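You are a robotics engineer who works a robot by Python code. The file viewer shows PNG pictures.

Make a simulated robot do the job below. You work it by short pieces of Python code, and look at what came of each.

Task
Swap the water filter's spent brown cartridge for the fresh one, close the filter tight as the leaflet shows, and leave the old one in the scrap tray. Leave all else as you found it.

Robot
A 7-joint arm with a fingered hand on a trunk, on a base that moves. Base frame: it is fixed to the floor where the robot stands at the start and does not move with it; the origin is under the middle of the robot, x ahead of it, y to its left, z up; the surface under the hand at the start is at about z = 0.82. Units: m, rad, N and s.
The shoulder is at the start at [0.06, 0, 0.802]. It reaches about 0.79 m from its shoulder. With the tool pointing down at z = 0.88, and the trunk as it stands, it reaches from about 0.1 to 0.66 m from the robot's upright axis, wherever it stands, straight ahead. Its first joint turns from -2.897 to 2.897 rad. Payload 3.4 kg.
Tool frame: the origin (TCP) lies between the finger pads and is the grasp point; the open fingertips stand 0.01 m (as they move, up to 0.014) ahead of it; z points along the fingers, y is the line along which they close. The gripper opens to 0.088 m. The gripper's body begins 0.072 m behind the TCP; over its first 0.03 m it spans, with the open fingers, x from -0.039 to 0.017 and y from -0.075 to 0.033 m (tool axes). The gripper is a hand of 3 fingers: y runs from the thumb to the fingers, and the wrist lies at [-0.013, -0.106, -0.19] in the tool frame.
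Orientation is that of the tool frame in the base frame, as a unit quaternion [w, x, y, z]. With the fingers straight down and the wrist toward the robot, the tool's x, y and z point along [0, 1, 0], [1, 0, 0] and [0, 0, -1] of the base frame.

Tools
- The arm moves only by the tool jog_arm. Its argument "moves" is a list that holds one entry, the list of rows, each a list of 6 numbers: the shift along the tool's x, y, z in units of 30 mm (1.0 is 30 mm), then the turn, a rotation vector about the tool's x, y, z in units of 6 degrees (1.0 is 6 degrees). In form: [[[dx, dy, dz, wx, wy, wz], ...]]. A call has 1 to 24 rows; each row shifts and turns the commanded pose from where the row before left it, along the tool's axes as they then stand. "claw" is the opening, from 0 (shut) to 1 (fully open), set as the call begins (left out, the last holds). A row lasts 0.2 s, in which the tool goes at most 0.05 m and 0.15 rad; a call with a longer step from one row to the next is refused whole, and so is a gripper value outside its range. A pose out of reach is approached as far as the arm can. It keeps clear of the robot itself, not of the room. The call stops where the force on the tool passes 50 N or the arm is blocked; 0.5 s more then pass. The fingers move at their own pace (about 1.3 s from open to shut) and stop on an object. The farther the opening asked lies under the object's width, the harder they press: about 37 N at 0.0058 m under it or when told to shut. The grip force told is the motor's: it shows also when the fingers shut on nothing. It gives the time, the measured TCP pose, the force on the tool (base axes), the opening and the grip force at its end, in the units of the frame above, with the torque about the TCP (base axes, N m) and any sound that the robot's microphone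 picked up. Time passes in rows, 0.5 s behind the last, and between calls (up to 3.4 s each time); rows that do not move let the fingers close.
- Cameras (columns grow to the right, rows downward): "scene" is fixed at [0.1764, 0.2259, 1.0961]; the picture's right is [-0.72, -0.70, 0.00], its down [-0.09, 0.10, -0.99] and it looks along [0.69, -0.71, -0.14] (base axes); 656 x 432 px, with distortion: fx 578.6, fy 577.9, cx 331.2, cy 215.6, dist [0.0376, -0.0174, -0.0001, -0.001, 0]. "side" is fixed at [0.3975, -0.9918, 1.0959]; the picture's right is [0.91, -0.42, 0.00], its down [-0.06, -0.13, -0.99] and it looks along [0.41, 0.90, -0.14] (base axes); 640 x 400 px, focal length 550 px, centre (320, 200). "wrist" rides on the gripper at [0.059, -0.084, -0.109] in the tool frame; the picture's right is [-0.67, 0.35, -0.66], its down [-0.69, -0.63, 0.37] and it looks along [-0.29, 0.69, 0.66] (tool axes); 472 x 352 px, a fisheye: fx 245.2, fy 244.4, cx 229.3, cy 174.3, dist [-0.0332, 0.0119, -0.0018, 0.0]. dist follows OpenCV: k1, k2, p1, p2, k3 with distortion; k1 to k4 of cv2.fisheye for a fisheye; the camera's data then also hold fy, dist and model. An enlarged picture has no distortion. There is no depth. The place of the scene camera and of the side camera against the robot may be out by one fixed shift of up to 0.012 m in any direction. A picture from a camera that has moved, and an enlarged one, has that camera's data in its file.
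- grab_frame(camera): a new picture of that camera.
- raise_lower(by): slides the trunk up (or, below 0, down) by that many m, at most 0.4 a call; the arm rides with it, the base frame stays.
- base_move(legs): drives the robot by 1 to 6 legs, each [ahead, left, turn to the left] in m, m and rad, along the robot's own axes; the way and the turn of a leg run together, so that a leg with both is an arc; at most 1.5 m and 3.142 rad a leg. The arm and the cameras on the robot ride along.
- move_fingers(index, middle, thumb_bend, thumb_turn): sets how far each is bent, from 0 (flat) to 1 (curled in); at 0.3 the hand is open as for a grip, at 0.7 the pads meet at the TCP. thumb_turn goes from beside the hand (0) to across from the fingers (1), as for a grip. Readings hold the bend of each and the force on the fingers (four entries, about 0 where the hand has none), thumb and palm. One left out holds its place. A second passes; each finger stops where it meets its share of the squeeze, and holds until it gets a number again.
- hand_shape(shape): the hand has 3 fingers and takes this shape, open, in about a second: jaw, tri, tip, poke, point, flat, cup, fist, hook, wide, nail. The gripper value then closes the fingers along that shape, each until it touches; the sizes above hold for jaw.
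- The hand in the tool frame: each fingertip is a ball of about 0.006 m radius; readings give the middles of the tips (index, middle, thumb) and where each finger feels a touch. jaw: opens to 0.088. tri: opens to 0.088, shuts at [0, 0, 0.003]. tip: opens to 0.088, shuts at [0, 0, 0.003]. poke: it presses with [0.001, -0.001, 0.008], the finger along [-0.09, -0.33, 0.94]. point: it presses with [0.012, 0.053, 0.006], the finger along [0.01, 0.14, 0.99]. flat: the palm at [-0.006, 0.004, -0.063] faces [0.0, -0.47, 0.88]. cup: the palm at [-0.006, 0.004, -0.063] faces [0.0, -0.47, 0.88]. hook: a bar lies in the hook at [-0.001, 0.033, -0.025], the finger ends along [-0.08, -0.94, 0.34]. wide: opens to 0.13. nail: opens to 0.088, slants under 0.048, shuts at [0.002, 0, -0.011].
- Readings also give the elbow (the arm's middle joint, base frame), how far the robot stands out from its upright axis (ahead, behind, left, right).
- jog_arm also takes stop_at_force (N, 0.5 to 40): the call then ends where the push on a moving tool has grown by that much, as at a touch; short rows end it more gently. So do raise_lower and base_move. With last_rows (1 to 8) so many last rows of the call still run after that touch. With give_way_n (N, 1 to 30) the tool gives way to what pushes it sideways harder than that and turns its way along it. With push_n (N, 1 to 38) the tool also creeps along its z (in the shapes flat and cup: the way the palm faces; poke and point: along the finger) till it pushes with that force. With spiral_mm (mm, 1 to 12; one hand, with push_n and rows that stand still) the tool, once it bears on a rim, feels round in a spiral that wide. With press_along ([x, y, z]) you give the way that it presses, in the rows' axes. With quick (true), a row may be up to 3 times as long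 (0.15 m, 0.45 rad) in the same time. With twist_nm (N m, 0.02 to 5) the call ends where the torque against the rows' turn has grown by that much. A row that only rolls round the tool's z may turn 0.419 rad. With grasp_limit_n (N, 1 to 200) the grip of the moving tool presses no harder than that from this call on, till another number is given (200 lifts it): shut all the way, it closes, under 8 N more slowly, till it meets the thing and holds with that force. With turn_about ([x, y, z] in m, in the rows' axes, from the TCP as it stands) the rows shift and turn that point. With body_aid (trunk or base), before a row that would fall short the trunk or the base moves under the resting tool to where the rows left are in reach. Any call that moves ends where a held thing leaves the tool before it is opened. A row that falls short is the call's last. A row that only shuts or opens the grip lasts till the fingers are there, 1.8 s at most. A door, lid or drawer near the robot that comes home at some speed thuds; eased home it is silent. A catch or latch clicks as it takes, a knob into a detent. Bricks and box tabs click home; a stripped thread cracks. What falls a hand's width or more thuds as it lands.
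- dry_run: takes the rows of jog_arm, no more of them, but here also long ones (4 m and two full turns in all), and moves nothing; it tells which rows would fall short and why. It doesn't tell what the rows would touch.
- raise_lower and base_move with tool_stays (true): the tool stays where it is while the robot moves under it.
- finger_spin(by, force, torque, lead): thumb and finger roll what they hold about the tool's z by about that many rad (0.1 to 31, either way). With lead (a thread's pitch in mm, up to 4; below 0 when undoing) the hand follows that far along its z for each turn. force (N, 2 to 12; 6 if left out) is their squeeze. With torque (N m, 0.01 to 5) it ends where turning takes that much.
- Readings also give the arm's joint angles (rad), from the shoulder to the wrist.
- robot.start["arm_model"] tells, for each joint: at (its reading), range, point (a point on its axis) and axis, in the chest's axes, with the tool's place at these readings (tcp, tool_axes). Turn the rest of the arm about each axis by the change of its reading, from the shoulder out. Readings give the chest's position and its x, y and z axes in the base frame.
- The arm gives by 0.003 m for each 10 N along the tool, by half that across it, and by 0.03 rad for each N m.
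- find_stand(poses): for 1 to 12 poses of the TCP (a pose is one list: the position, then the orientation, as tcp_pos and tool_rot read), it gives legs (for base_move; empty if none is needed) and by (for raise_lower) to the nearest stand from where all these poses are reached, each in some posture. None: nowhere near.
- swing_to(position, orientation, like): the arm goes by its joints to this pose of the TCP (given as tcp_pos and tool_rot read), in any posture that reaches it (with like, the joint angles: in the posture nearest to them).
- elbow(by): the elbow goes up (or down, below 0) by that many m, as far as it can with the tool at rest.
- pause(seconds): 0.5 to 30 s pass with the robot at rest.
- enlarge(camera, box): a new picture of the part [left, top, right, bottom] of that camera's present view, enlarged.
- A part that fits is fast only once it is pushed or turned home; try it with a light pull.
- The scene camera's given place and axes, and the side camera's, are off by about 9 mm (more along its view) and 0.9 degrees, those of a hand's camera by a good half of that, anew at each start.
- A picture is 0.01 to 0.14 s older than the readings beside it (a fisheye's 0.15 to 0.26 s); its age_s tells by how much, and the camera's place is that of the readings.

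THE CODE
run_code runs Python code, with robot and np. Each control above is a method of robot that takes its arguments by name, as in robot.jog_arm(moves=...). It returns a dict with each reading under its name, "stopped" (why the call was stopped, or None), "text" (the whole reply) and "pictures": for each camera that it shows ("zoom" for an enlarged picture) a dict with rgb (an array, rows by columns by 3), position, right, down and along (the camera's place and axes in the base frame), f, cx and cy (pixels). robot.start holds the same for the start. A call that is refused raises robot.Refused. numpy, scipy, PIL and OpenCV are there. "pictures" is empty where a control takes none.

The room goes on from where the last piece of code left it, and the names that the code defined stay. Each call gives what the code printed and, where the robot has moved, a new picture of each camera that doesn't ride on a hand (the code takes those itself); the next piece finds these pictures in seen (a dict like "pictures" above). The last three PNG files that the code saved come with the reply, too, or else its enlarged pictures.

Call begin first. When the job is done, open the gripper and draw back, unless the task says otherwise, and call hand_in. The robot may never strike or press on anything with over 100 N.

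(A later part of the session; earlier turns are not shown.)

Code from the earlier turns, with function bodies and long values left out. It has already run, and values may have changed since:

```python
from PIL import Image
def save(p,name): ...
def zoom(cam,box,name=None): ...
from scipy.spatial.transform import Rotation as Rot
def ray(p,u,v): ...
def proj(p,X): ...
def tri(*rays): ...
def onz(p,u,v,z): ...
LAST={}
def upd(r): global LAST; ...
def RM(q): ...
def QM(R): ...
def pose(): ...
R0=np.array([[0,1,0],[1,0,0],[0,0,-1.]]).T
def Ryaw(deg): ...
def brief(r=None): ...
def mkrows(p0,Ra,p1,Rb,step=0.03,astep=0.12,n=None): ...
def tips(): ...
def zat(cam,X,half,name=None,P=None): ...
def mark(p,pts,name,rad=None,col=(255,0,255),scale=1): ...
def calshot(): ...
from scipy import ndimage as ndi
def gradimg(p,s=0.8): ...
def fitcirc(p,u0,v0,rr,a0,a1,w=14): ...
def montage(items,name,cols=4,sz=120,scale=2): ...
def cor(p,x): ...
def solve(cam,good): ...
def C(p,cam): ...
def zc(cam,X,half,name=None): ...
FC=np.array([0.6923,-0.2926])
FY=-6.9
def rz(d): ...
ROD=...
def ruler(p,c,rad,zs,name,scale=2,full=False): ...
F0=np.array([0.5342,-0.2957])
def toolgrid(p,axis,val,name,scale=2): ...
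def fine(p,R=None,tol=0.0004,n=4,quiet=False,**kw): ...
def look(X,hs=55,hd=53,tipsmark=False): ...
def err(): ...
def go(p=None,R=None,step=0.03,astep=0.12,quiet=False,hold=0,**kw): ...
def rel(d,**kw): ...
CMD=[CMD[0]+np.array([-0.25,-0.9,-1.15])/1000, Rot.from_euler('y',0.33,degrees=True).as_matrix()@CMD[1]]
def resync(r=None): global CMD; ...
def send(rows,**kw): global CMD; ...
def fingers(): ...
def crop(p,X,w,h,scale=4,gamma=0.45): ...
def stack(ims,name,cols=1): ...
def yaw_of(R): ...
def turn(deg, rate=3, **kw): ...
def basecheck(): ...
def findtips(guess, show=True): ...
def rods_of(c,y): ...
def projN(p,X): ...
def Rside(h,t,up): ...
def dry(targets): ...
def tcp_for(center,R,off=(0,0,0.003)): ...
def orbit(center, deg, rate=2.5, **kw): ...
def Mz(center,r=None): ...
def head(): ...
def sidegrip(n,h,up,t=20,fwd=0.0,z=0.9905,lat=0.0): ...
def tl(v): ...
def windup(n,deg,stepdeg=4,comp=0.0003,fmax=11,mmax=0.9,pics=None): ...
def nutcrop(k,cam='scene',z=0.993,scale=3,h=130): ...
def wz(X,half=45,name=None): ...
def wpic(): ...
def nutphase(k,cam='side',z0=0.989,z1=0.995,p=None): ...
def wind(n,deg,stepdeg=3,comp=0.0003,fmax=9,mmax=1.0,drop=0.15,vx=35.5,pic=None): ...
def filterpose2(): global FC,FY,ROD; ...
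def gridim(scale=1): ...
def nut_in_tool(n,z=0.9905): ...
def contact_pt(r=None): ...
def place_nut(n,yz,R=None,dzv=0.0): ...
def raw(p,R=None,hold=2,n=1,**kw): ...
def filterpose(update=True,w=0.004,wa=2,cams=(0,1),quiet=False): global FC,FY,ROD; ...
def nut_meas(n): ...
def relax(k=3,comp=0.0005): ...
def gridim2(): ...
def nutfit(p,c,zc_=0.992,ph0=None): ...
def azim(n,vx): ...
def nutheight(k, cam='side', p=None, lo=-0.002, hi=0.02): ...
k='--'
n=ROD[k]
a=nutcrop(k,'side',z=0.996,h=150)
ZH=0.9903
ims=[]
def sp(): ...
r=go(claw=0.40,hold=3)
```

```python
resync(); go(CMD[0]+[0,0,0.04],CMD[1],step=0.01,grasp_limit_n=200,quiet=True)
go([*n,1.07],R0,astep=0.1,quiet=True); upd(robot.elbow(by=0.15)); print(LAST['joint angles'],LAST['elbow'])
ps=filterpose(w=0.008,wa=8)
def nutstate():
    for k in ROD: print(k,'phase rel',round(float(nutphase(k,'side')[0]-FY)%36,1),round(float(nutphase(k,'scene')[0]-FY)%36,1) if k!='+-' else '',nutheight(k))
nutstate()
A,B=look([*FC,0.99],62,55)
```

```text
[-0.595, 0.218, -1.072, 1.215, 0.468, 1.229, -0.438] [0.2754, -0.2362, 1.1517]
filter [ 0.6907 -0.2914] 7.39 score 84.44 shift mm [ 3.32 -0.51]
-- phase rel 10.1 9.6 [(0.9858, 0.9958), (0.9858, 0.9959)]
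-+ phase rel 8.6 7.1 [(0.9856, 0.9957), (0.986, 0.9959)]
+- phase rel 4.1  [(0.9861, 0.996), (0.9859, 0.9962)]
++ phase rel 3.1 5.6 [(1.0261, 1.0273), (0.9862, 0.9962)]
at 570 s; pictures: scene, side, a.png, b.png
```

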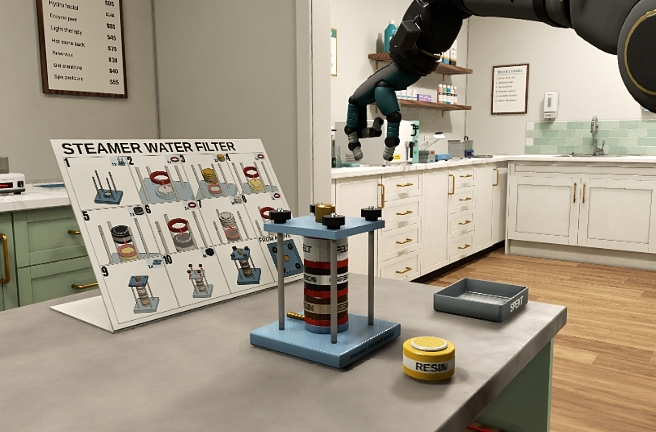

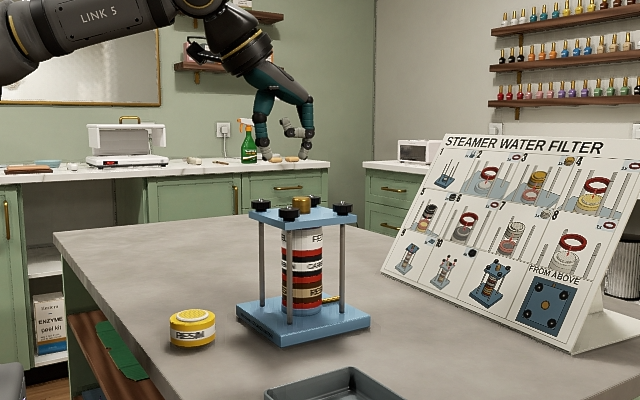

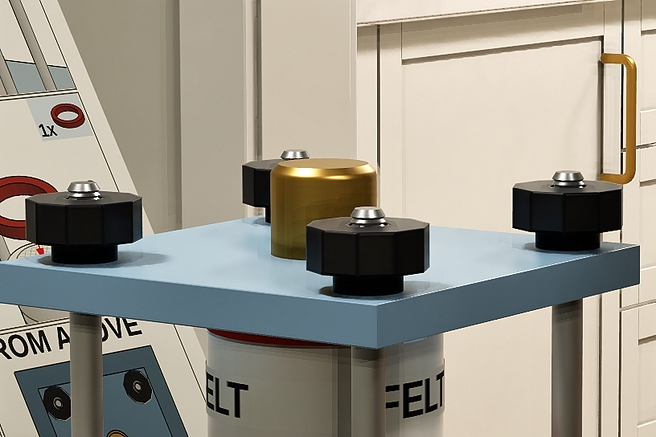

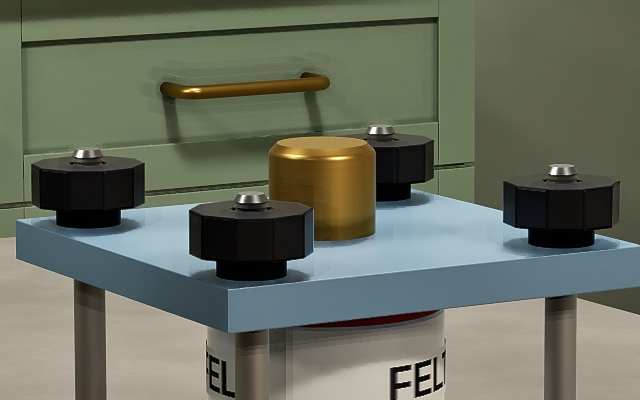

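```python
def vgrip(k,yaw,z,lim,claw=0.40,shape=None):
    n=ROD[k]; R=Ryaw(yaw)
    if CMD[0][2]<1.025 and np.linalg.norm(CMD[0][:2]-n)>0.01: go([*CMD[0][:2],1.035],CMD[1],step=0.015,quiet=True)
    if np.linalg.norm(CMD[0][:2]-n)>0.01 or CMD[0][2]>z+0.025:
        go([*n,max(1.035,z+0.03)],R,claw=claw,quiet=True); go([*n,z+0.016],R,step=0.01,quiet=True)
    r=go([*n,z],R,stop_at_force=4,step=0.005,quiet=True,claw=claw)
    if r['stopped']: print('STOP',r['stopped']); return False
    r=go(claw=0.0,hold=4,grasp_limit_n=lim,quiet=True)
    print('grip',r['finger_gap'],r['finger forces'],tl(r['ft_force']),r['moment'][2],r['stopped'])
    return not r['stopped']
def vturn(k,deg,stepdeg=5,fmax=6,show=True):
    n=ROD[k]
    for i in range(int(round(abs(deg)/stepdeg))):
        Q=Rot.from_euler('z',np.sign(deg)*stepdeg,degrees=True).as_matrix()
        r=raw(CMD[0],Q@CMD[1],hold=0)
        print(round(yaw_of(pose()[1]),1),'F',tl(r['ft_force']),'M',round(-Mz(n),2),r['finger forces'],r['fingertips'][0],r['fingertips'][2],'ph',nutphase(k,'side' if k!='++' else 'scene')[0] if show else '')
        if r['stopped'] or np.linalg.norm(r['ft_force'])>fmax: break
k='--'; n=ROD[k]; print(nutphase(k,'side'))
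# flats: vertex phase + 18
if vgrip(k,-1,0.9935,8): vturn(k,40)
go(claw=0.42,hold=3,quiet=True); resync(); go([*n,1.035],CMD[1],step=0.01,quiet=True); nutstate()
```

```text
(np.float64(17.5), np.float64(3.06))
grip 0.0092 [9.3, 0.1, 0.0, 0.0, 8.8, 0.0] [ 1.7  2.4 -1.8] -0.04 None
3.8 F [ 2.3  1.7 -2.9] M 0.04 [9.0, 0.1, 0.1, 0.1, 9.1, 0.0] [0.0, 0.0121, 0.0036] [0.0042, -0.0141, 0.0029] ph 22.0
8.8 F [-0.8  3.4 -3.2] M 0.1 [9.0, 0.1, 0.0, 0.0, 8.8, 0.0] [0.0, 0.0121, 0.0036] [0.0042, -0.0141, 0.0029] ph 26.0
13.6 F [ 0.9  1.6 -2.7] M 0.03 [8.6, 0.0, 0.0, 0.0, 9.3, 0.1] [0.0, 0.0121, 0.0036] [0.0042, -0.0141, 0.0029] ph 30.5
19.0 F [ 3.2  1.3 -1.9] M -0.03 [0.0, 0.0, 0.0, 0.1, 0.0, 0.1] [0.0, 0.0121, 0.0036] [0.0042, -0.0141, 0.0029] ph 0.0
23.8 F [ 0.3  1.1 -3.8] M 0.06 [8.7, 0.0, 0.0, 0.0, 9.5, 0.0] [0.0, 0.0121, 0.0036] [0.0042, -0.0141, 0.0029] ph 5.5
28.8 F [ 0.2  1.9 -2.8] M 0.08 [8.7, 0.0, 0.0, 0.0, 9.5, 0.0] [0.0, 0.0121, 0.0036] [0.0042, -0.0141, 0.0029] ph 11.5
33.9 F [ 3.   1.1 -2.4] M 0.02 [0.0, 0.1, 0.0, 0.0, 0.0, 0.1] [0.0, 0.0121, 0.0036] [0.0042, -0.0141, 0.0029] ph 16.5
38.6 F [ 3.6  1.9 -0.7] M -0.04 [0.0, 0.1, 0.1, 0.0, 0.0, 0.1] [0.0, 0.0121, 0.0036] [0.0042, -0.0141, 0.0029] ph 21.5
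-- phase rel 15.6 16.1 [(0.986, 0.996), (0.986, 1.0079)]
-+ phase rel 8.6 7.1 [(0.9857, 0.9957), (0.986, 0.9959)]
+- phase rel 4.1  [(0.9861, 0.996), (0.9859, 0.9962)]
++ phase rel 3.6 5.6 [(1.0261, 1.0273), (0.9861, 0.9961)]
at 586 s; pictures: scene, side, 760_zoom.png, 761_zoom.png, 762_zoom.png
```

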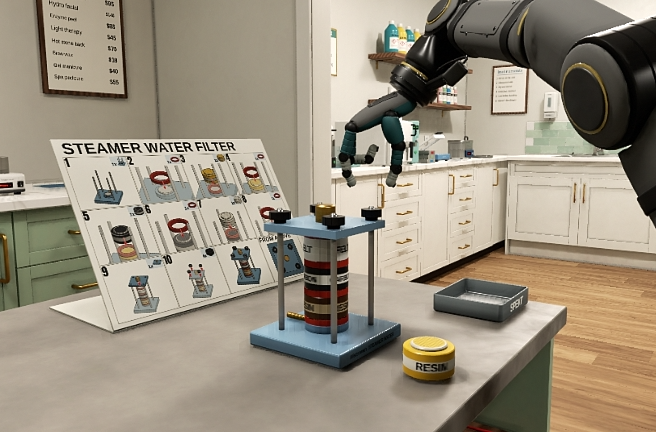

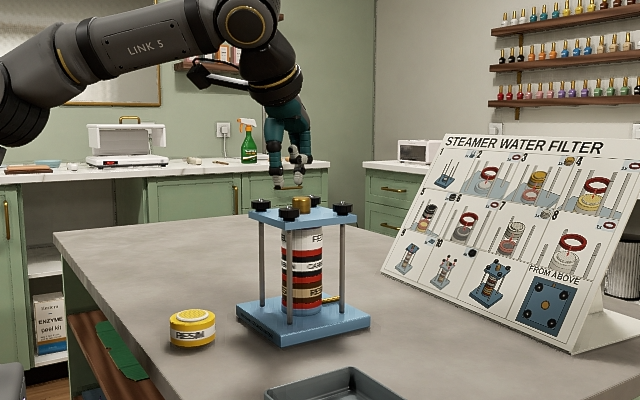

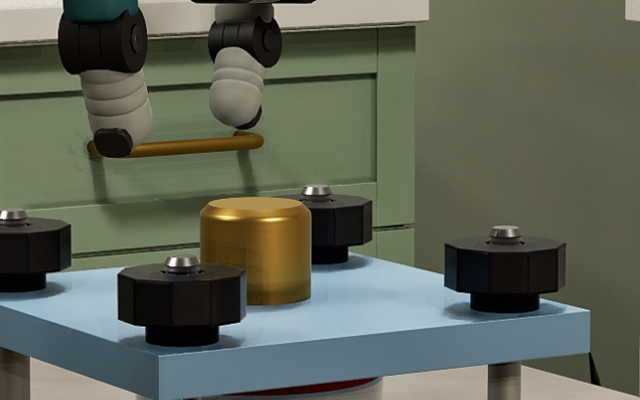

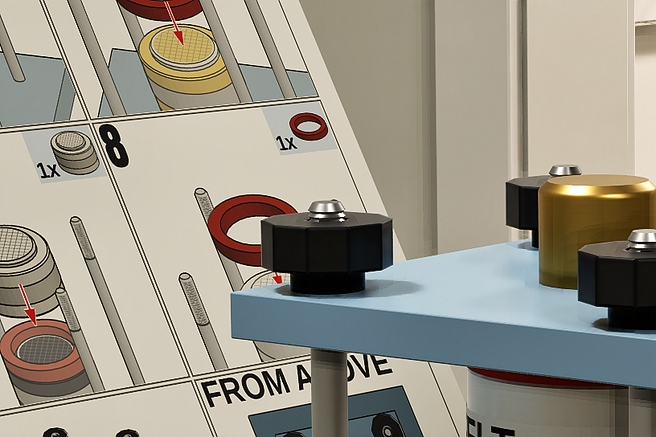

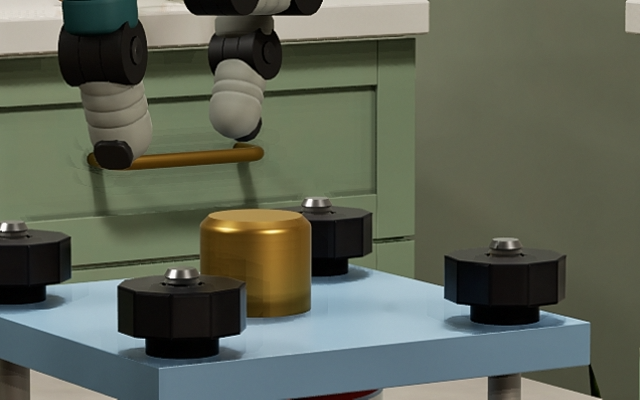

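```python
go([*n,1.05],R0,quiet=True); upd(robot.elbow(by=0.15))
for k in ('+-','-+'):
    n=ROD[k]; ph=nutphase(k,'side')[0]; yw=float(ph)+10-36; print(k,ph,yw)
    if vgrip(k,yw,0.9935,12): vturn(k,40)
    go(claw=0.42,hold=3,quiet=True); resync(); go([*n,1.035],CMD[1],step=0.01,quiet=True)
nutstate(); save(zc('side',[*FC,0.99],55),'a.png')
```

```text
+- 11.5 -14.5
grip 0.0168 [11.1, 0.1, 0.0, 0.0, 10.3, 0.0] [3.3 1.2 0.6] -0.02 None
-9.5 F [ 2.   1.  -0.6] M 0.03 [10.2, 0.0, 0.1, 0.0, 11.7, 0.0] [0.0, 0.0124, 0.0024] [0.003, -0.0139, 0.002] ph 13.0
-4.6 F [ 1.8  0.1 -0.7] M 0.1 [10.3, 0.1, 0.1, 0.0, 12.2, 0.0] [0.0, 0.0124, 0.0024] [0.003, -0.0139, 0.002] ph 12.5
0.1 F [ 3.3 -0.4  0.5] M 0.13 [10.5, 0.1, 0.0, 0.1, 13.7, 0.1] [0.0, 0.0124, 0.0024] [0.0043, -0.0143, 0.0024] ph 12.5
5.2 F [-5.1  4.  -4.3] M -0.04 [11.2, 0.0, 0.0, 0.0, 9.1, 0.0] [0.0003, 0.0144, 0.0033] [-0.0035, -0.0116, 0.0003] ph 12.5
-+ 16.0 -10.0
grip 0.0143 [11.7, 0.0, 0.0, 0.0, 12.2, 0.0] [-1.6  1.2 -1.3] 0.02 None
-4.8 F [-1.6  1.2 -2.3] M -0.05 [11.7, 0.0, 0.0, 0.1, 11.7, 0.1] [-0.0003, 0.0129, 0.0031] [-0.0015, -0.0138, 0.0016] ph 16.0
-0.0 F [-2.1  0.  -1.8] M -0.01 [0.0, 0.0, 0.1, 0.0, 0.0, 0.0] [-0.0003, 0.0129, 0.0031] [0.0, -0.0143, 0.0025] ph 16.0
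4.9 F [-2.5  0.7 -0.7] M -0.07 [0.0, 0.0, 0.0, 0.0, 0.0, 0.0] [-0.0003, 0.0129, 0.0031] [0.0011, -0.0142, 0.0019] ph 16.0
10.0 F [-2.8 -0.8 -1. ] M -0.03 [0.2, 0.1, 0.0, 0.0, 0.0, 0.0] [-0.0003, 0.0129, 0.0031] [0.0038, -0.014, 0.0034] ph 16.0
15.0 F [-6.2 -1.5 -2.3] M 0.23 [0.1, 0.0, 0.0, 0.1, 0.0, 0.0] [-0.0003, 0.0129, 0.0031] [0.004, -0.0143, 0.0025] ph 16.0
-- phase rel 13.6 14.6 [(0.9859, 0.9959), (0.9861, 0.9962)]
-+ phase rel 8.6 4.6 [(0.9857, 0.9958), (0.9861, 0.9962)]
+- phase rel 3.6  [(0.986, 0.9959), (0.9864, 0.9964)]
++ phase rel 3.6 4.1 [(1.0261, 1.0273), (0.9862, 0.9962)]
at 615 s; pictures: scene, side, a.png
```

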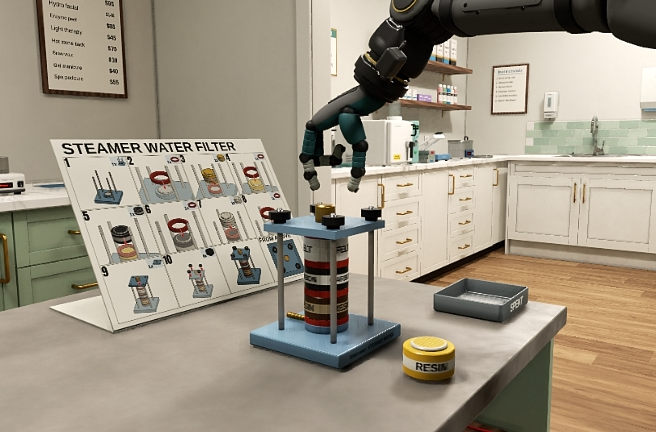

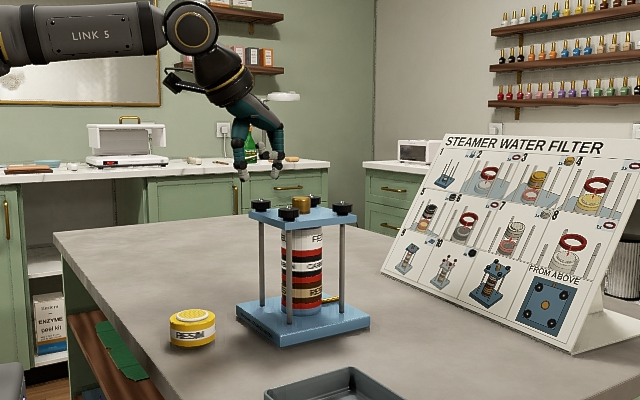

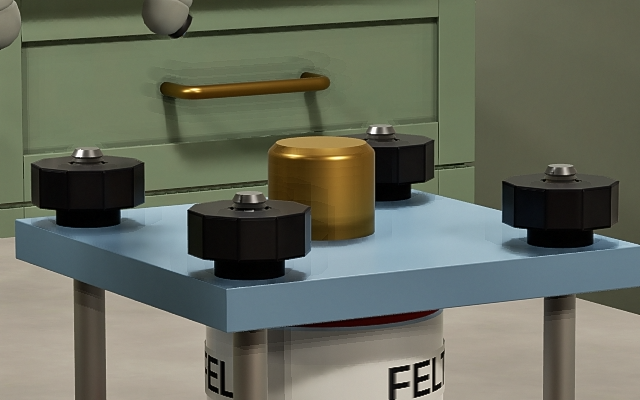

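```python
k='-+'; n=ROD[k]; ims=[]
for z,lim in ((0.9955,5),(0.9955,12),(0.9935,12)):
    vgrip(k,34,z,lim); fingers(); print(LAST['tcp_pos'])
    p=zc('scene',[*n,0.997],55); ims.append(crop(p,[*n,0.994],300,150,2))
    p=zc('side',[*n,0.997],53); ims.append(crop(p,[*n,0.994],300,150,2))
    go(claw=0.40,hold=3,quiet=True)
go([*n,1.035],CMD[1],step=0.01,quiet=True); stack(ims,'c.png',2)
```

```text
grip 0.0138 [0.1, 0.1, 0.1, 0.0, 0.0, 0.0] [-2.1  1.5 -1. ] 0.0 None
   ff [0.1, 0.1, 0.1, 0.0, 0.0, 0.0] tips [[-0.0002, 0.0148, 0.0041], [-0.0073, -0.0027, -0.0442], [0.0006, -0.0145, 0.0026]] {}
[0.6435, -0.2568, 0.9973]
grip 0.0113 [12.3, 0.0, 0.0, 0.0, 11.5, 0.0] [-8.9 -0.7 -4.9] -0.22 None
   ff [12.3, 0.0, 0.0, 0.0, 11.5, 0.0] tips [[-0.0002, 0.0136, 0.0044], [-0.0071, -0.0034, -0.0448], [0.001, -0.0127, 0.0028]] {'touch': [[0.0003, 0.0141, 0.0047], None, [0.0006, -0.0126, 0.0032]]}
[0.6442, -0.2569, 0.9971]
grip 0.0103 [0.0, 0.1, 0.1, 0.0, 0.0, 0.0] [-7.8 -0.3 -3.4] -0.25 None
   ff [0.0, 0.1, 0.1, 0.0, 0.0, 0.0] tips [[0.0054, 0.0105, 0.0048], [-0.0086, -0.0033, -0.0462], [0.0049, -0.0144, 0.0027]] {}
[0.6442, -0.2589, 0.9948]
at 634 s; pictures: scene, side, c.png
```

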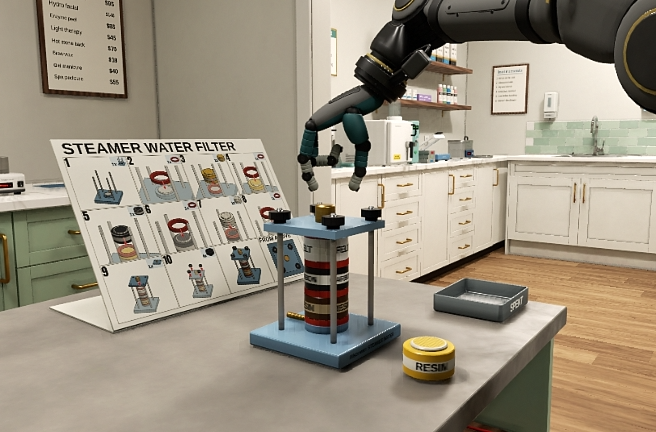

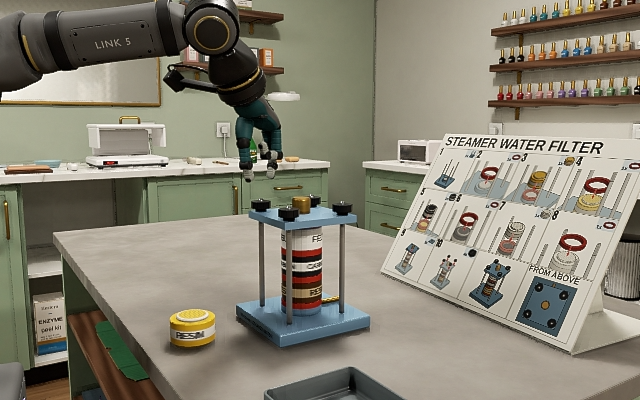

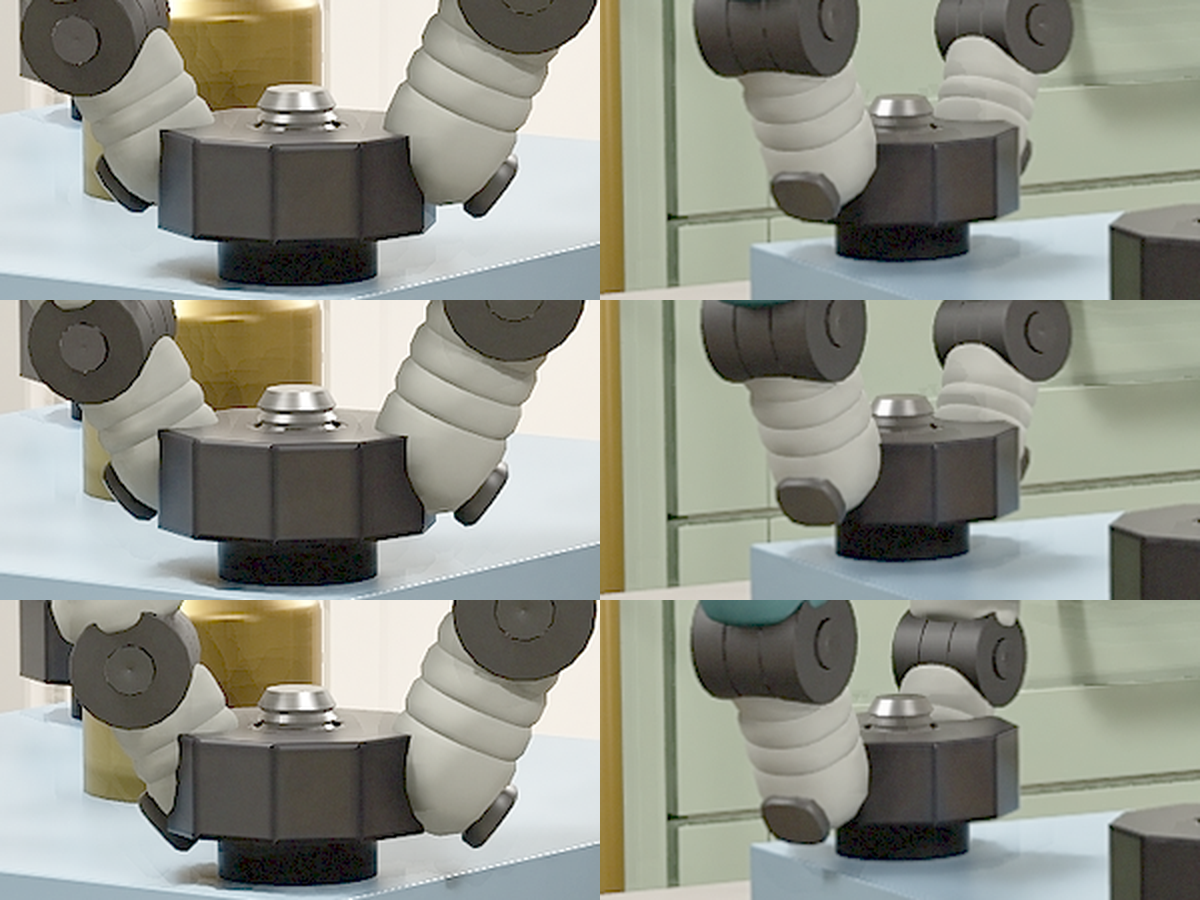

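```python
go([*n,1.05],R0,quiet=True); upd(robot.elbow(by=0.15)); ps=filterpose()
def sep(): ft=np.array(LAST['fingertips']); return round(float(np.linalg.norm(ft[0]-ft[2])),4)
Ry=Ryaw(FY)
go([*FC,1.04],Ry,claw=0.42,quiet=True); go([*FC,0.998],Ry,step=0.005,stop_at_force=4)
for lim in (5,12,25,200):
    r=go(claw=0.0,hold=4,grasp_limit_n=lim,quiet=True); print('knob',lim,r['finger_gap'],sep(),r['finger forces'],tl(r['ft_force']),r['stopped'])
go(claw=0.42,hold=3,quiet=True); go([*FC,1.04],Ry,step=0.015,quiet=True)
k='++'; n=ROD[k]; ph=float(nutphase(k,'scene')[0]); print(ph)
if vgrip(k,ph+18-36,0.994,5):
    for lim in (5,12,12):
        r=go(claw=0.0,hold=3,grasp_limit_n=lim,quiet=True); print('++',lim,r['finger_gap'],sep(),r['finger forces'],tl(r['ft_force']),r['stopped'])
go(claw=0.42,hold=3,quiet=True); go([*n,1.04],CMD[1],step=0.015,quiet=True)
```

```text
filter [ 0.6907 -0.2909] 7.15 score 85.04 shift mm [-0.03  0.43]
t 639.5 p [ 0.6916 -0.2909  0.9982] rot [-0.1  0.2  7.4] F [-0.2, -0.3, 1.0] M [0.03, 0.0, 0.0] gap 0.0381 gf 0.2 stop None
    err [ 0.69  0.02  0.15 -0.07  0.18  0.17]
knob 5 0.013 0.028 [0.1, 0.0, 0.0, 0.0, 0.1, 0.0] [ 3.3  3.9 -6. ] None
knob 12 0.0031 0.0079 [0.1, 0.1, 0.1, 0.1, 3.3, 0.0] [ -0.1  -4.  -27.4] None
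knob 25 0.0 0.0067 [0.0, 0.0, 0.0, 0.0, 0.0, 0.1] [ 3.6  0.4 -9.9] stopped in row 5: the force on the tool passed its limit at 50 N (the readings are from after the stop); the commanded pose is now the measured one
knob 200 0.0002 0.0069 [0.1, 0.0, 0.0, 0.0, 0.0, 0.0] [-0.9  0.4  0.2] stopped in row 1: the held thing left the tool; the commanded pose is now the measured one
13.0
grip 0.0176 [4.3, 0.1, 0.1, 0.0, 3.6, 0.0] [0.8 0.6 0.5] 0.01 None
++ 5 0.0176 0.027 [4.0, 0.0, 0.0, 0.0, 3.7, 0.0] [0.2 0.6 0. ] None
++ 12 0.0163 0.0265 [11.5, 0.1, 0.0, 0.1, 10.9, 0.0] [-0.3  0.1 -0.1] None
++ 12 0.0163 0.0265 [11.6, 0.0, 0.0, 0.0, 10.8, 0.0] [ 0.3  1.5 -0.3] None
at 661 s; hardest force stop 50 N; pictures: scene, side, 832_zoom.png, 833_zoom.png, 842_zoom.png
```

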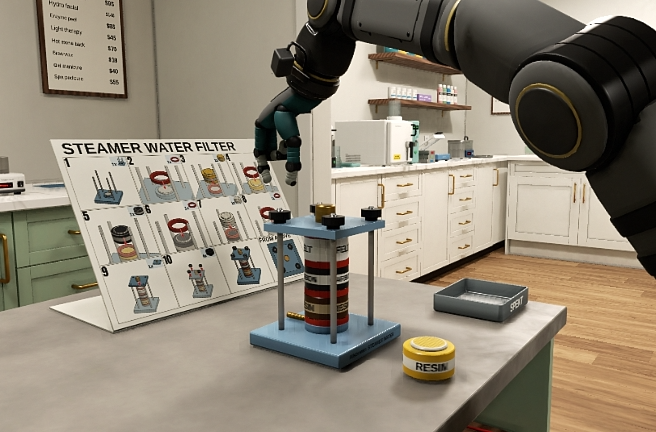

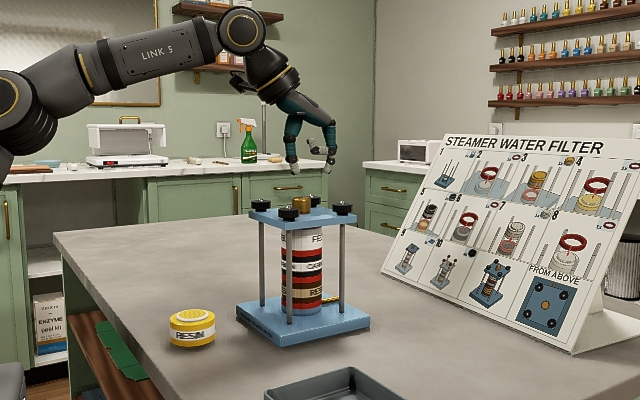

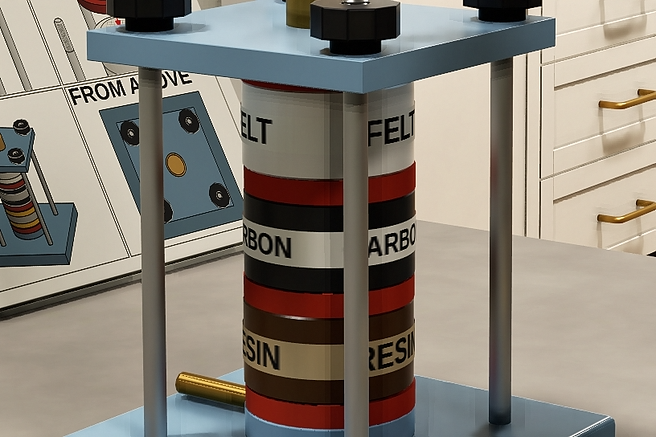

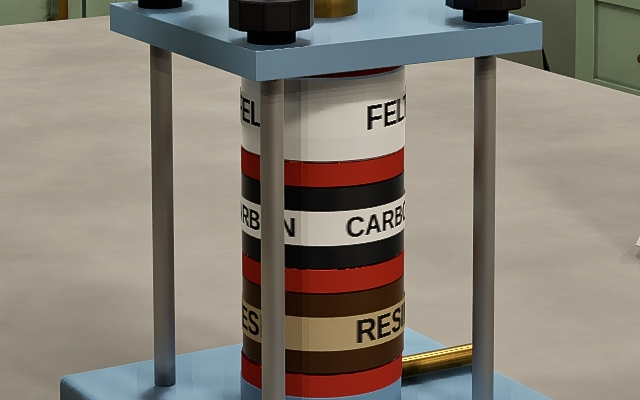

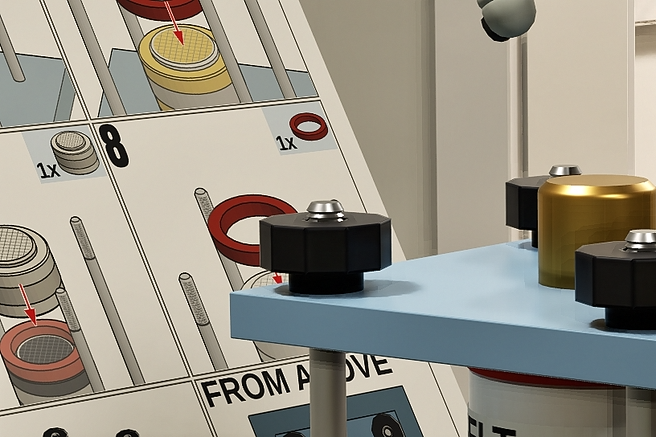

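```python
go([0.66,-0.2,1.06],R0,quiet=True); go([0.62,-0.12,1.03],Ryaw(-14),quiet=True); upd(robot.elbow(by=0.15))
ims=[]
def hp():
    P,R=pose(); p=zc('side',P+R@[0,0,-0.01],53); ims.append(Image.fromarray((255*(np.asarray(p['rgb'])/255.)**0.7).astype(np.uint8)))
print(LAST['text']); hp()
r=go(claw=0.0,hold=4,grasp_limit_n=200,quiet=True); print('shut',r['finger_gap'],sep(),r['finger forces'],r['finger_force'],r.get('touch'),r['fingertips']); hp()
r=upd(robot.hand_shape(shape='jaw')); r=upd(robot.pause(seconds=3)); print(r['bend'],r['fingertips'],r['finger forces'])
r=go(claw=0.0,hold=4,quiet=True); print('jaw shut',r['finger_gap'],sep(),r['finger forces'],r['finger_force'],r.get('touch'),r['fingertips']); hp()
r=upd(robot.hand_shape(shape='tip')); r=go(claw=0.0,hold=4,quiet=True); print('tip shut',r['finger_gap'],sep(),r['finger forces'],r['finger_force'],r.get('touch'),r['fingertips']); hp()
go(claw=0.42,hold=2,quiet=True)
stack(ims,'c.png',2); ps=filterpose()
```

```text
time_s: 664.3
tcp_pos: [0.6188, -0.1208, 1.0299]
tool_rot: [0.0, 0.786, 0.618, -0.001]
ft_force: [-0.1, 0.6, 0.4]
moment: [-0.01, -0.02, -0.01]
finger_gap: 0.036
finger_force: 0.0
shape: tip
bend: [0.53, 0.93, 0.54, 1.0]
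finger forces: [0.0, 0.1, 0.0, 0.0, 0.0, 0.0]
fingertips: [[-0.0002, 0.0239, 0.0026], [-0.0068, -0.0041, -0.0397], [0.0002, -0.0246, 0.0019]]
joint angles: [-1.78, 0.176, -1.513, 1.461, -0.162, 1.117, 0.583]
elbow: [0.2234, -0.1997, 1.1558]
out of reach, approached as far as the arm can: row 1
trunk travel left (down, up): [-0.373, 0.217]
robot x, y, heading: [0.1436, -0.2521, -0.005]
stands out: [0.525, 0.279, 0.262, 0.262]
chest position: [0.1368, -0.2519, 0.9002]
chest axes: [[1.0, -0.0041, 0.0005], [0.0041, 1.0, -0.0008], [-0.0005, 0.0008, 1.0]]
stops so far: 1, the hardest at 50 N
shut 0.0003 0.0393 [0.1, 0.0, 0.0, 0.0, 0.0, 0.0] 36.9 None [[0.006, -0.0222, -0.0101], [-0.0083, 0.0046, -0.0444], [-0.0022, 0.0162, -0.0078]]
[0.31, 0.3, 0.3, 0.97] [[0.0054, 0.0494, 0.0024], [-0.0092, 0.0504, 0.0032], [0.0001, -0.0506, 0.0013]] [0.1, 0.0, 0.0, 0.1, 0.0, 0.1]
jaw shut 0.0 0.0087 [0.1, 0.1, 0.0, 0.1, 0.2, 0.0] 36.5 None [[0.0049, -0.0028, 0.002], [-0.0093, -0.0004, 0.0011], [-0.0008, 0.0028, -0.0014]]
tip shut 0.0018 0.0402 [0.0, 0.0, 0.0, 0.0, 0.1, 0.1] 36.7 None [[0.0064, -0.0222, -0.0117], [-0.0078, 0.003, -0.044], [-0.0013, 0.0171, -0.0087]]
filter [ 0.6907 -0.2909] 7.14 score 84.14 shift mm [ 0.01 -0.01]
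at 682 s; pictures: scene, side, c.png
```

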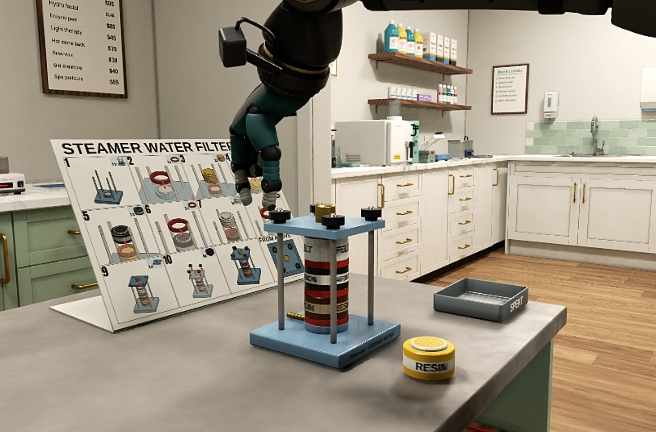

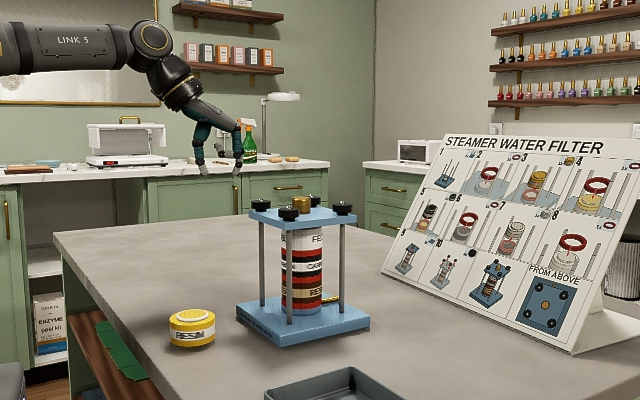

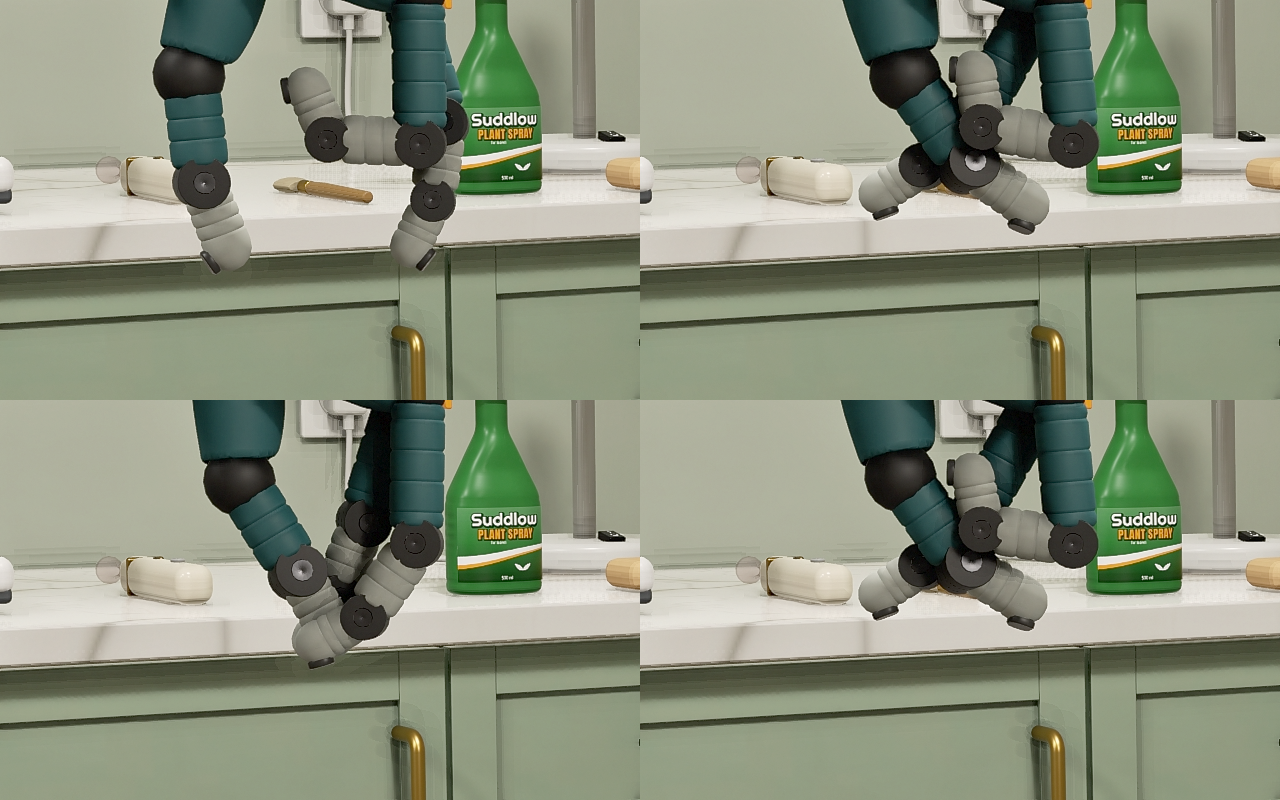

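```python
k='++'; n=ROD[k]; go([0.68,-0.2,1.06],R0,quiet=True)
vgrip(k,-5,0.994,4); print('++',LAST['finger_gap'],sep(),LAST.get('touch'))
A=crop(zc('scene',[*n,0.997],55),[*n,0.994],300,150,2)
go(claw=0.42,hold=3,quiet=True); go([*n,1.04],CMD[1],step=0.015,quiet=True)
Ry=Ryaw(FY); go([*FC,1.04],Ry,claw=0.42,quiet=True); go([*FC,0.998],Ry,step=0.005,stop_at_force=4,quiet=True)
for c in (0.33,0.29,0.25):
    r=go(claw=c,hold=3,grasp_limit_n=4,quiet=True); print('knob',c,r['finger_gap'],sep(),r['finger forces'],tl(r['ft_force']),r.get('touch'),r['stopped'])
B=crop(zc('side',[*FC,0.997],53),[*FC,0.997],300,150,2); stack([A,B],'c.png',2)
go(claw=0.42,hold=3,quiet=True); go([*FC,1.05],Ry,step=0.015,quiet=True)
```

```text
grip 0.0181 [3.7, 0.0, 0.0, 0.0, 2.5, 0.0] [-0.6  1.6  0.4] -0.03 None
++ 0.0181 0.0288 [[0.0002, 0.0122, 0.0026], None, [0.0003, -0.0159, 0.0016]]
knob 0.33 0.0295 0.0415 [0.1, 0.0, 0.0, 0.0, 0.0, 0.0] [-0.1 -0.   0.1] None None
knob 0.29 0.0238 0.0354 [0.0, 0.1, 0.0, 0.0, 0.0, 0.0] [ 0.8  0.8 -2.3] None None
knob 0.25 0.0234 0.0323 [0.0, 0.0, 0.1, 0.0, 0.0, 0.1] [ 1.7  0.6 -2.5] None None
at 703 s; pictures: scene, side, c.png
```

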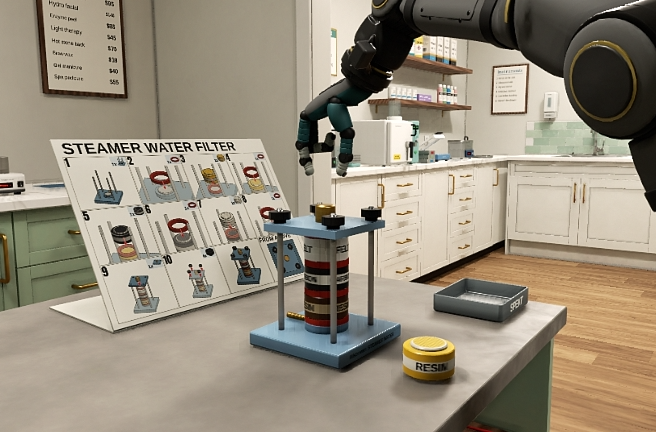

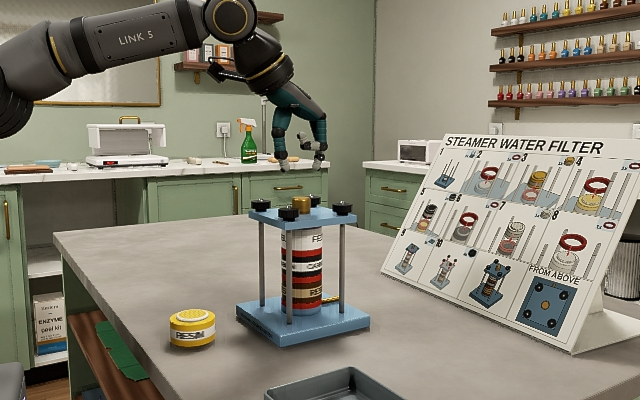

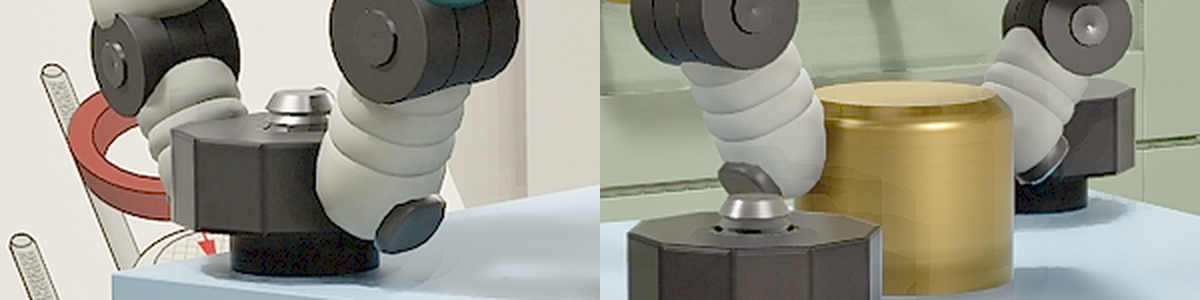

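```python
go([*F0,1.05],R0,quiet=True,claw=0.85); upd(robot.elbow(by=0.15)); print(LAST['joint angles'],LAST['elbow'])
go([*F0,0.89],R0,quiet=True); r=go([*F0,0.843],R0,step=0.005,stop_at_force=4); print(LAST['joint angles'],LAST['elbow'])
for lim in (4,4,12,12):
    r=go(claw=0.0,hold=4,grasp_limit_n=lim,quiet=True); print('cart',lim,r['finger_gap'],sep(),r['finger forces'],tl(r['ft_force']),r.get('touch'),r['stopped'])
    if r['stopped'] or sep()<0.056: break
A,B=look([*F0,0.845],70,60)
go(claw=0.85,hold=3,quiet=True); go([*F0,1.05],R0,quiet=True)
```

```text
[-0.536, -0.461, -0.503, 1.787, -0.243, 1.112, 0.04] [0.1314, -0.3144, 1.1487]
t 710.4 p [ 0.5346 -0.2961  0.8432] rot [-0.3  0.2 -0.2] F [0.3, -0.7, 1.4] M [-0.01, 0.0, 0.0] gap 0.0744 gf 0.0 stop None
    err [ 0.28 -0.28  0.14 -0.23  0.11 -0.11]
[-0.459, -0.4, -0.604, 2.414, -0.283, 0.433, 0.037] [0.1392, -0.3016, 1.1481]
cart 4 0.0526 0.066 [3.7, 0.0, 0.0, 0.0, 3.7, 0.1] [0.3 0.6 0.6] [[-0.0008, 0.0288, 0.0028], None, [0.0, -0.0282, 0.0017]] None
cart 4 0.0526 0.066 [3.7, 0.0, 0.0, 0.1, 3.6, 0.0] [-0.1 -0.1 -0.3] [[0.0009, 0.029, 0.0031], None, [-0.0001, -0.0288, 0.0019]] None
cart 12 0.0505 0.065 [11.9, 0.1, 0.0, 0.0, 11.9, 0.0] [ 0.4  0.4 -0. ] [[-0.0001, 0.0291, 0.0031], None, [-0.0003, -0.0284, 0.0028]] None
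cart 12 0.0505 0.065 [11.9, 0.1, 0.0, 0.0, 11.9, 0.1] [-0.6  0.1  0.7] [[0.0002, 0.0294, 0.0029], None, [0.0, -0.0285, 0.0029]] None
at 720 s; pictures: scene, side, a.png, b.png
```

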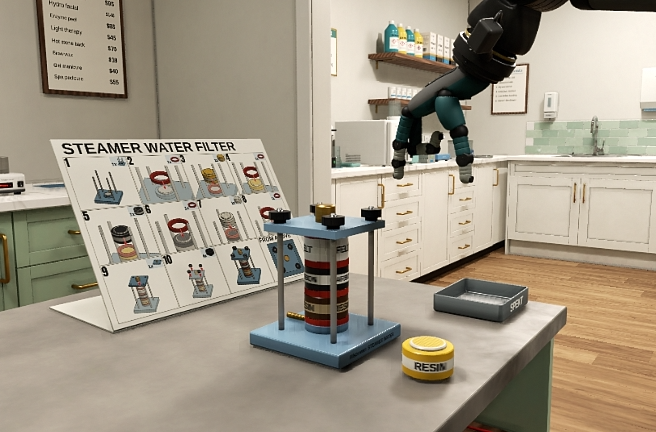

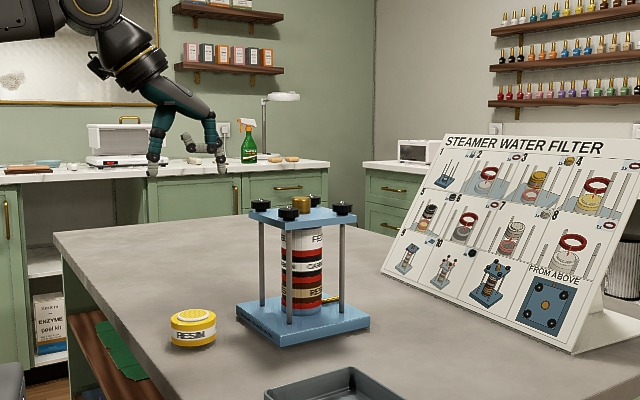

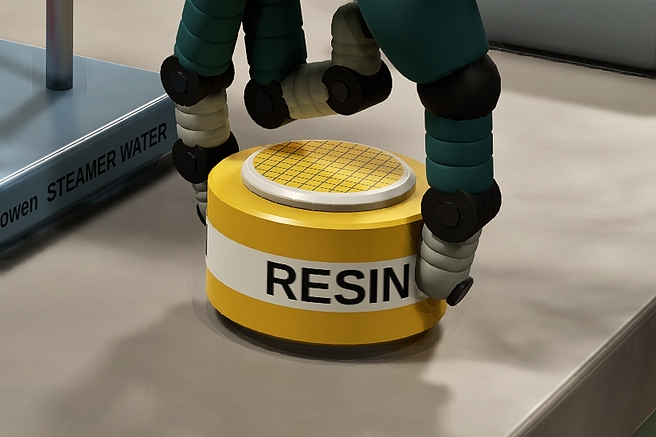

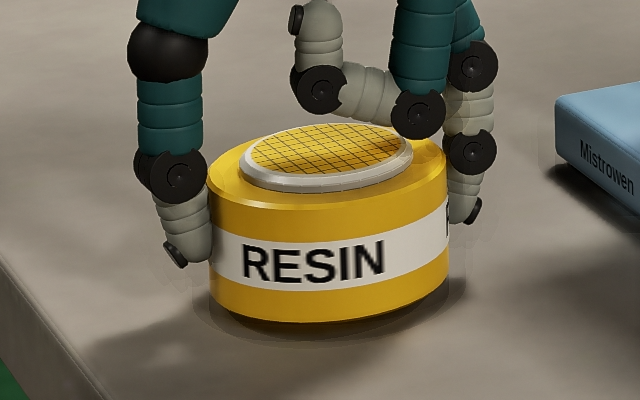

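```python
STD={'time_s','tcp_pos','tool_rot','ft_force','mean force','moment','finger_gap','finger_force','shape','bend','finger forces','fingertips','touch','joint angles','elbow',"joints allow a turn about the tool's z of",'trunk travel left (down, up)','robot x, y, heading','stands out','chest position','chest axes','stops so far'}
NOTES=[]
def upd(r):
    global LAST
    if 'tcp_pos' in r:
        LAST=r
        ex=[l for l in r['text'].split('\n') if l.split(':')[0] not in STD and l.strip()]
        if ex: NOTES.append((r['time_s'],ex)); print('   !!',ex)
    return r
k='--'; n=ROD[k]; print(nutheight(k),nutphase(k,'side'))
a=nutcrop(k,'side',z=0.996,h=150)
go([*n,1.04],R0,claw=0.42,quiet=True); go([*n,1.012],R0,step=0.01,quiet=True); r=go([*n,0.9945],R0,stop_at_force=4,step=0.005)
r=resync(robot.finger_spin(by=-6.28,force=6)); brief()
go(claw=0.45,hold=2,quiet=True); go([*n,1.035],CMD[1],step=0.01,quiet=True)
print(nutphase(k,'side'),nutheight(k),nutheight(k,'scene'))
stack([a,nutcrop(k,'side',z=0.996,h=150)],'c.png',2)
```

```text
[(0.986, 0.996), (0.986, 0.996)] (np.float64(22.5), np.float64(3.01))
t 723.9 p [ 0.6558 -0.3373  0.9951] rot [0.3 0.2 0. ] F [-0.3, -0.7, 0.1] M [-0.01, -0.02, -0.01] gap 0.0364 gf 0.0 stop None
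    err [ 1.17  0.4   0.45  0.24  0.12 -0.  ]
   !! ['fingers rolled: -6.248', 'strokes: 11']
t 749.0 p [ 0.6553 -0.3374  0.9952] rot [ 0.3  0.2 -0.2] F [-0.7, -0.6, 0.2] M [0.04, 0.05, 0.02] gap 0.0329 gf 0.0 stop None
(np.float64(28.5), np.float64(2.42)) [(0.9876, 0.9976), (0.9877, 0.9977)] [(0.9879, 0.9977), (0.9879, 0.9976)]
at 751 s; pictures: scene, side, c.png
```

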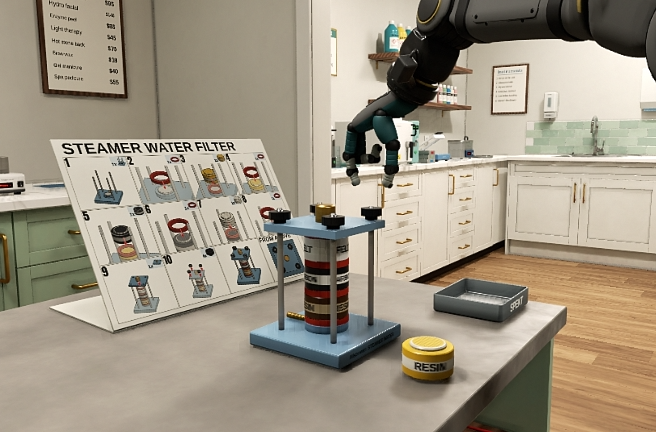

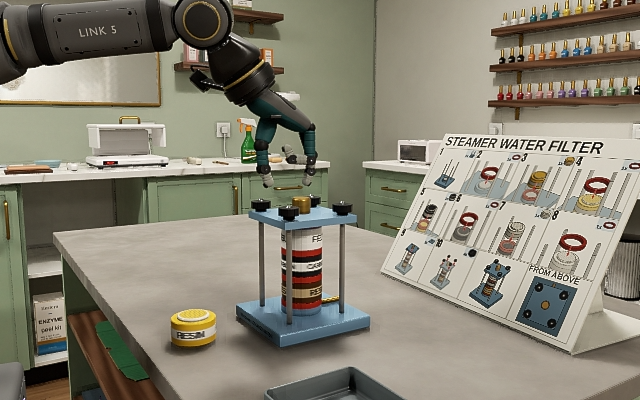

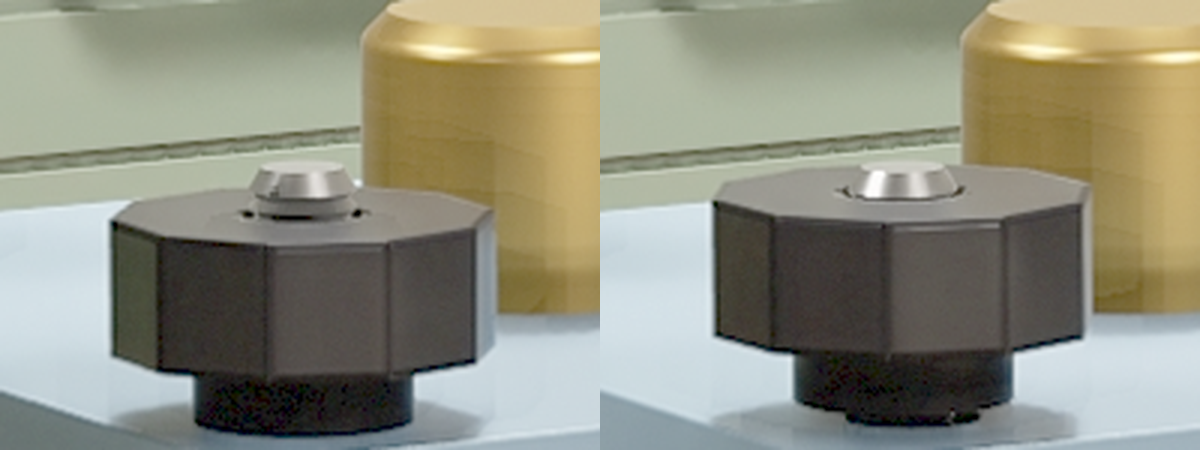

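```python
k='++'; n=ROD[k]
vgrip(k,-5,0.994,4); print('++',LAST['finger_gap'],sep(),LAST.get('touch'))
go(claw=0.42,hold=3,quiet=True); go([*n,1.04],CMD[1],step=0.015,quiet=True)
k='--'; n=ROD[k]
vgrip(k,0,0.9962,4); print('--',LAST['finger_gap'],sep(),LAST.get('touch'))
go(claw=0.40,hold=2,quiet=True,grasp_limit_n=200); go([*n,0.9972],R0,quiet=True)
r=resync(robot.finger_spin(by=-6.28,force=6)); brief()
go(claw=0.45,hold=2,quiet=True); go([*n,1.035],CMD[1],step=0.01,quiet=True)
print(nutphase(k,'side',0.992,0.997),nutheight(k),nutheight(k,'scene'))
stack([nutcrop(k,'side',z=0.996,h=150)],'c.png',2)
```

```text
grip 0.0222 [4.4, 0.1, 0.0, 0.0, 3.0, 0.0] [ 0.7  1.1 -0.2] -0.02 None
++ 0.0222 0.0359 [[-0.0008, 0.0148, 0.0038], None, [-0.0003, -0.0129, 0.0019]]
grip 0.022 [5.7, 0.1, 0.0, 0.0, 2.7, 0.0] [1.  2.3 0.1] 0.02 None
-- 0.022 0.0353 [[-0.0016, 0.0154, 0.0037], None, [0.0004, -0.0138, 0.0015]]
   !! ['fingers rolled: -6.248', 'strokes: 11']
t 792.4 p [ 0.6536 -0.3387  0.9967] rot [-0.3  0.2  0.2] F [-0.4, 0.1, -0.1] M [-0.03, -0.02, 0.02] gap 0.0326 gf 0.2 stop None
(np.float64(17.0), np.float64(3.05)) [(0.9893, 0.9993), (0.9893, 0.9994)] [(0.9897, 0.9995), (0.9896, 0.9993)]
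at 795 s; pictures: scene, side, c.png
```

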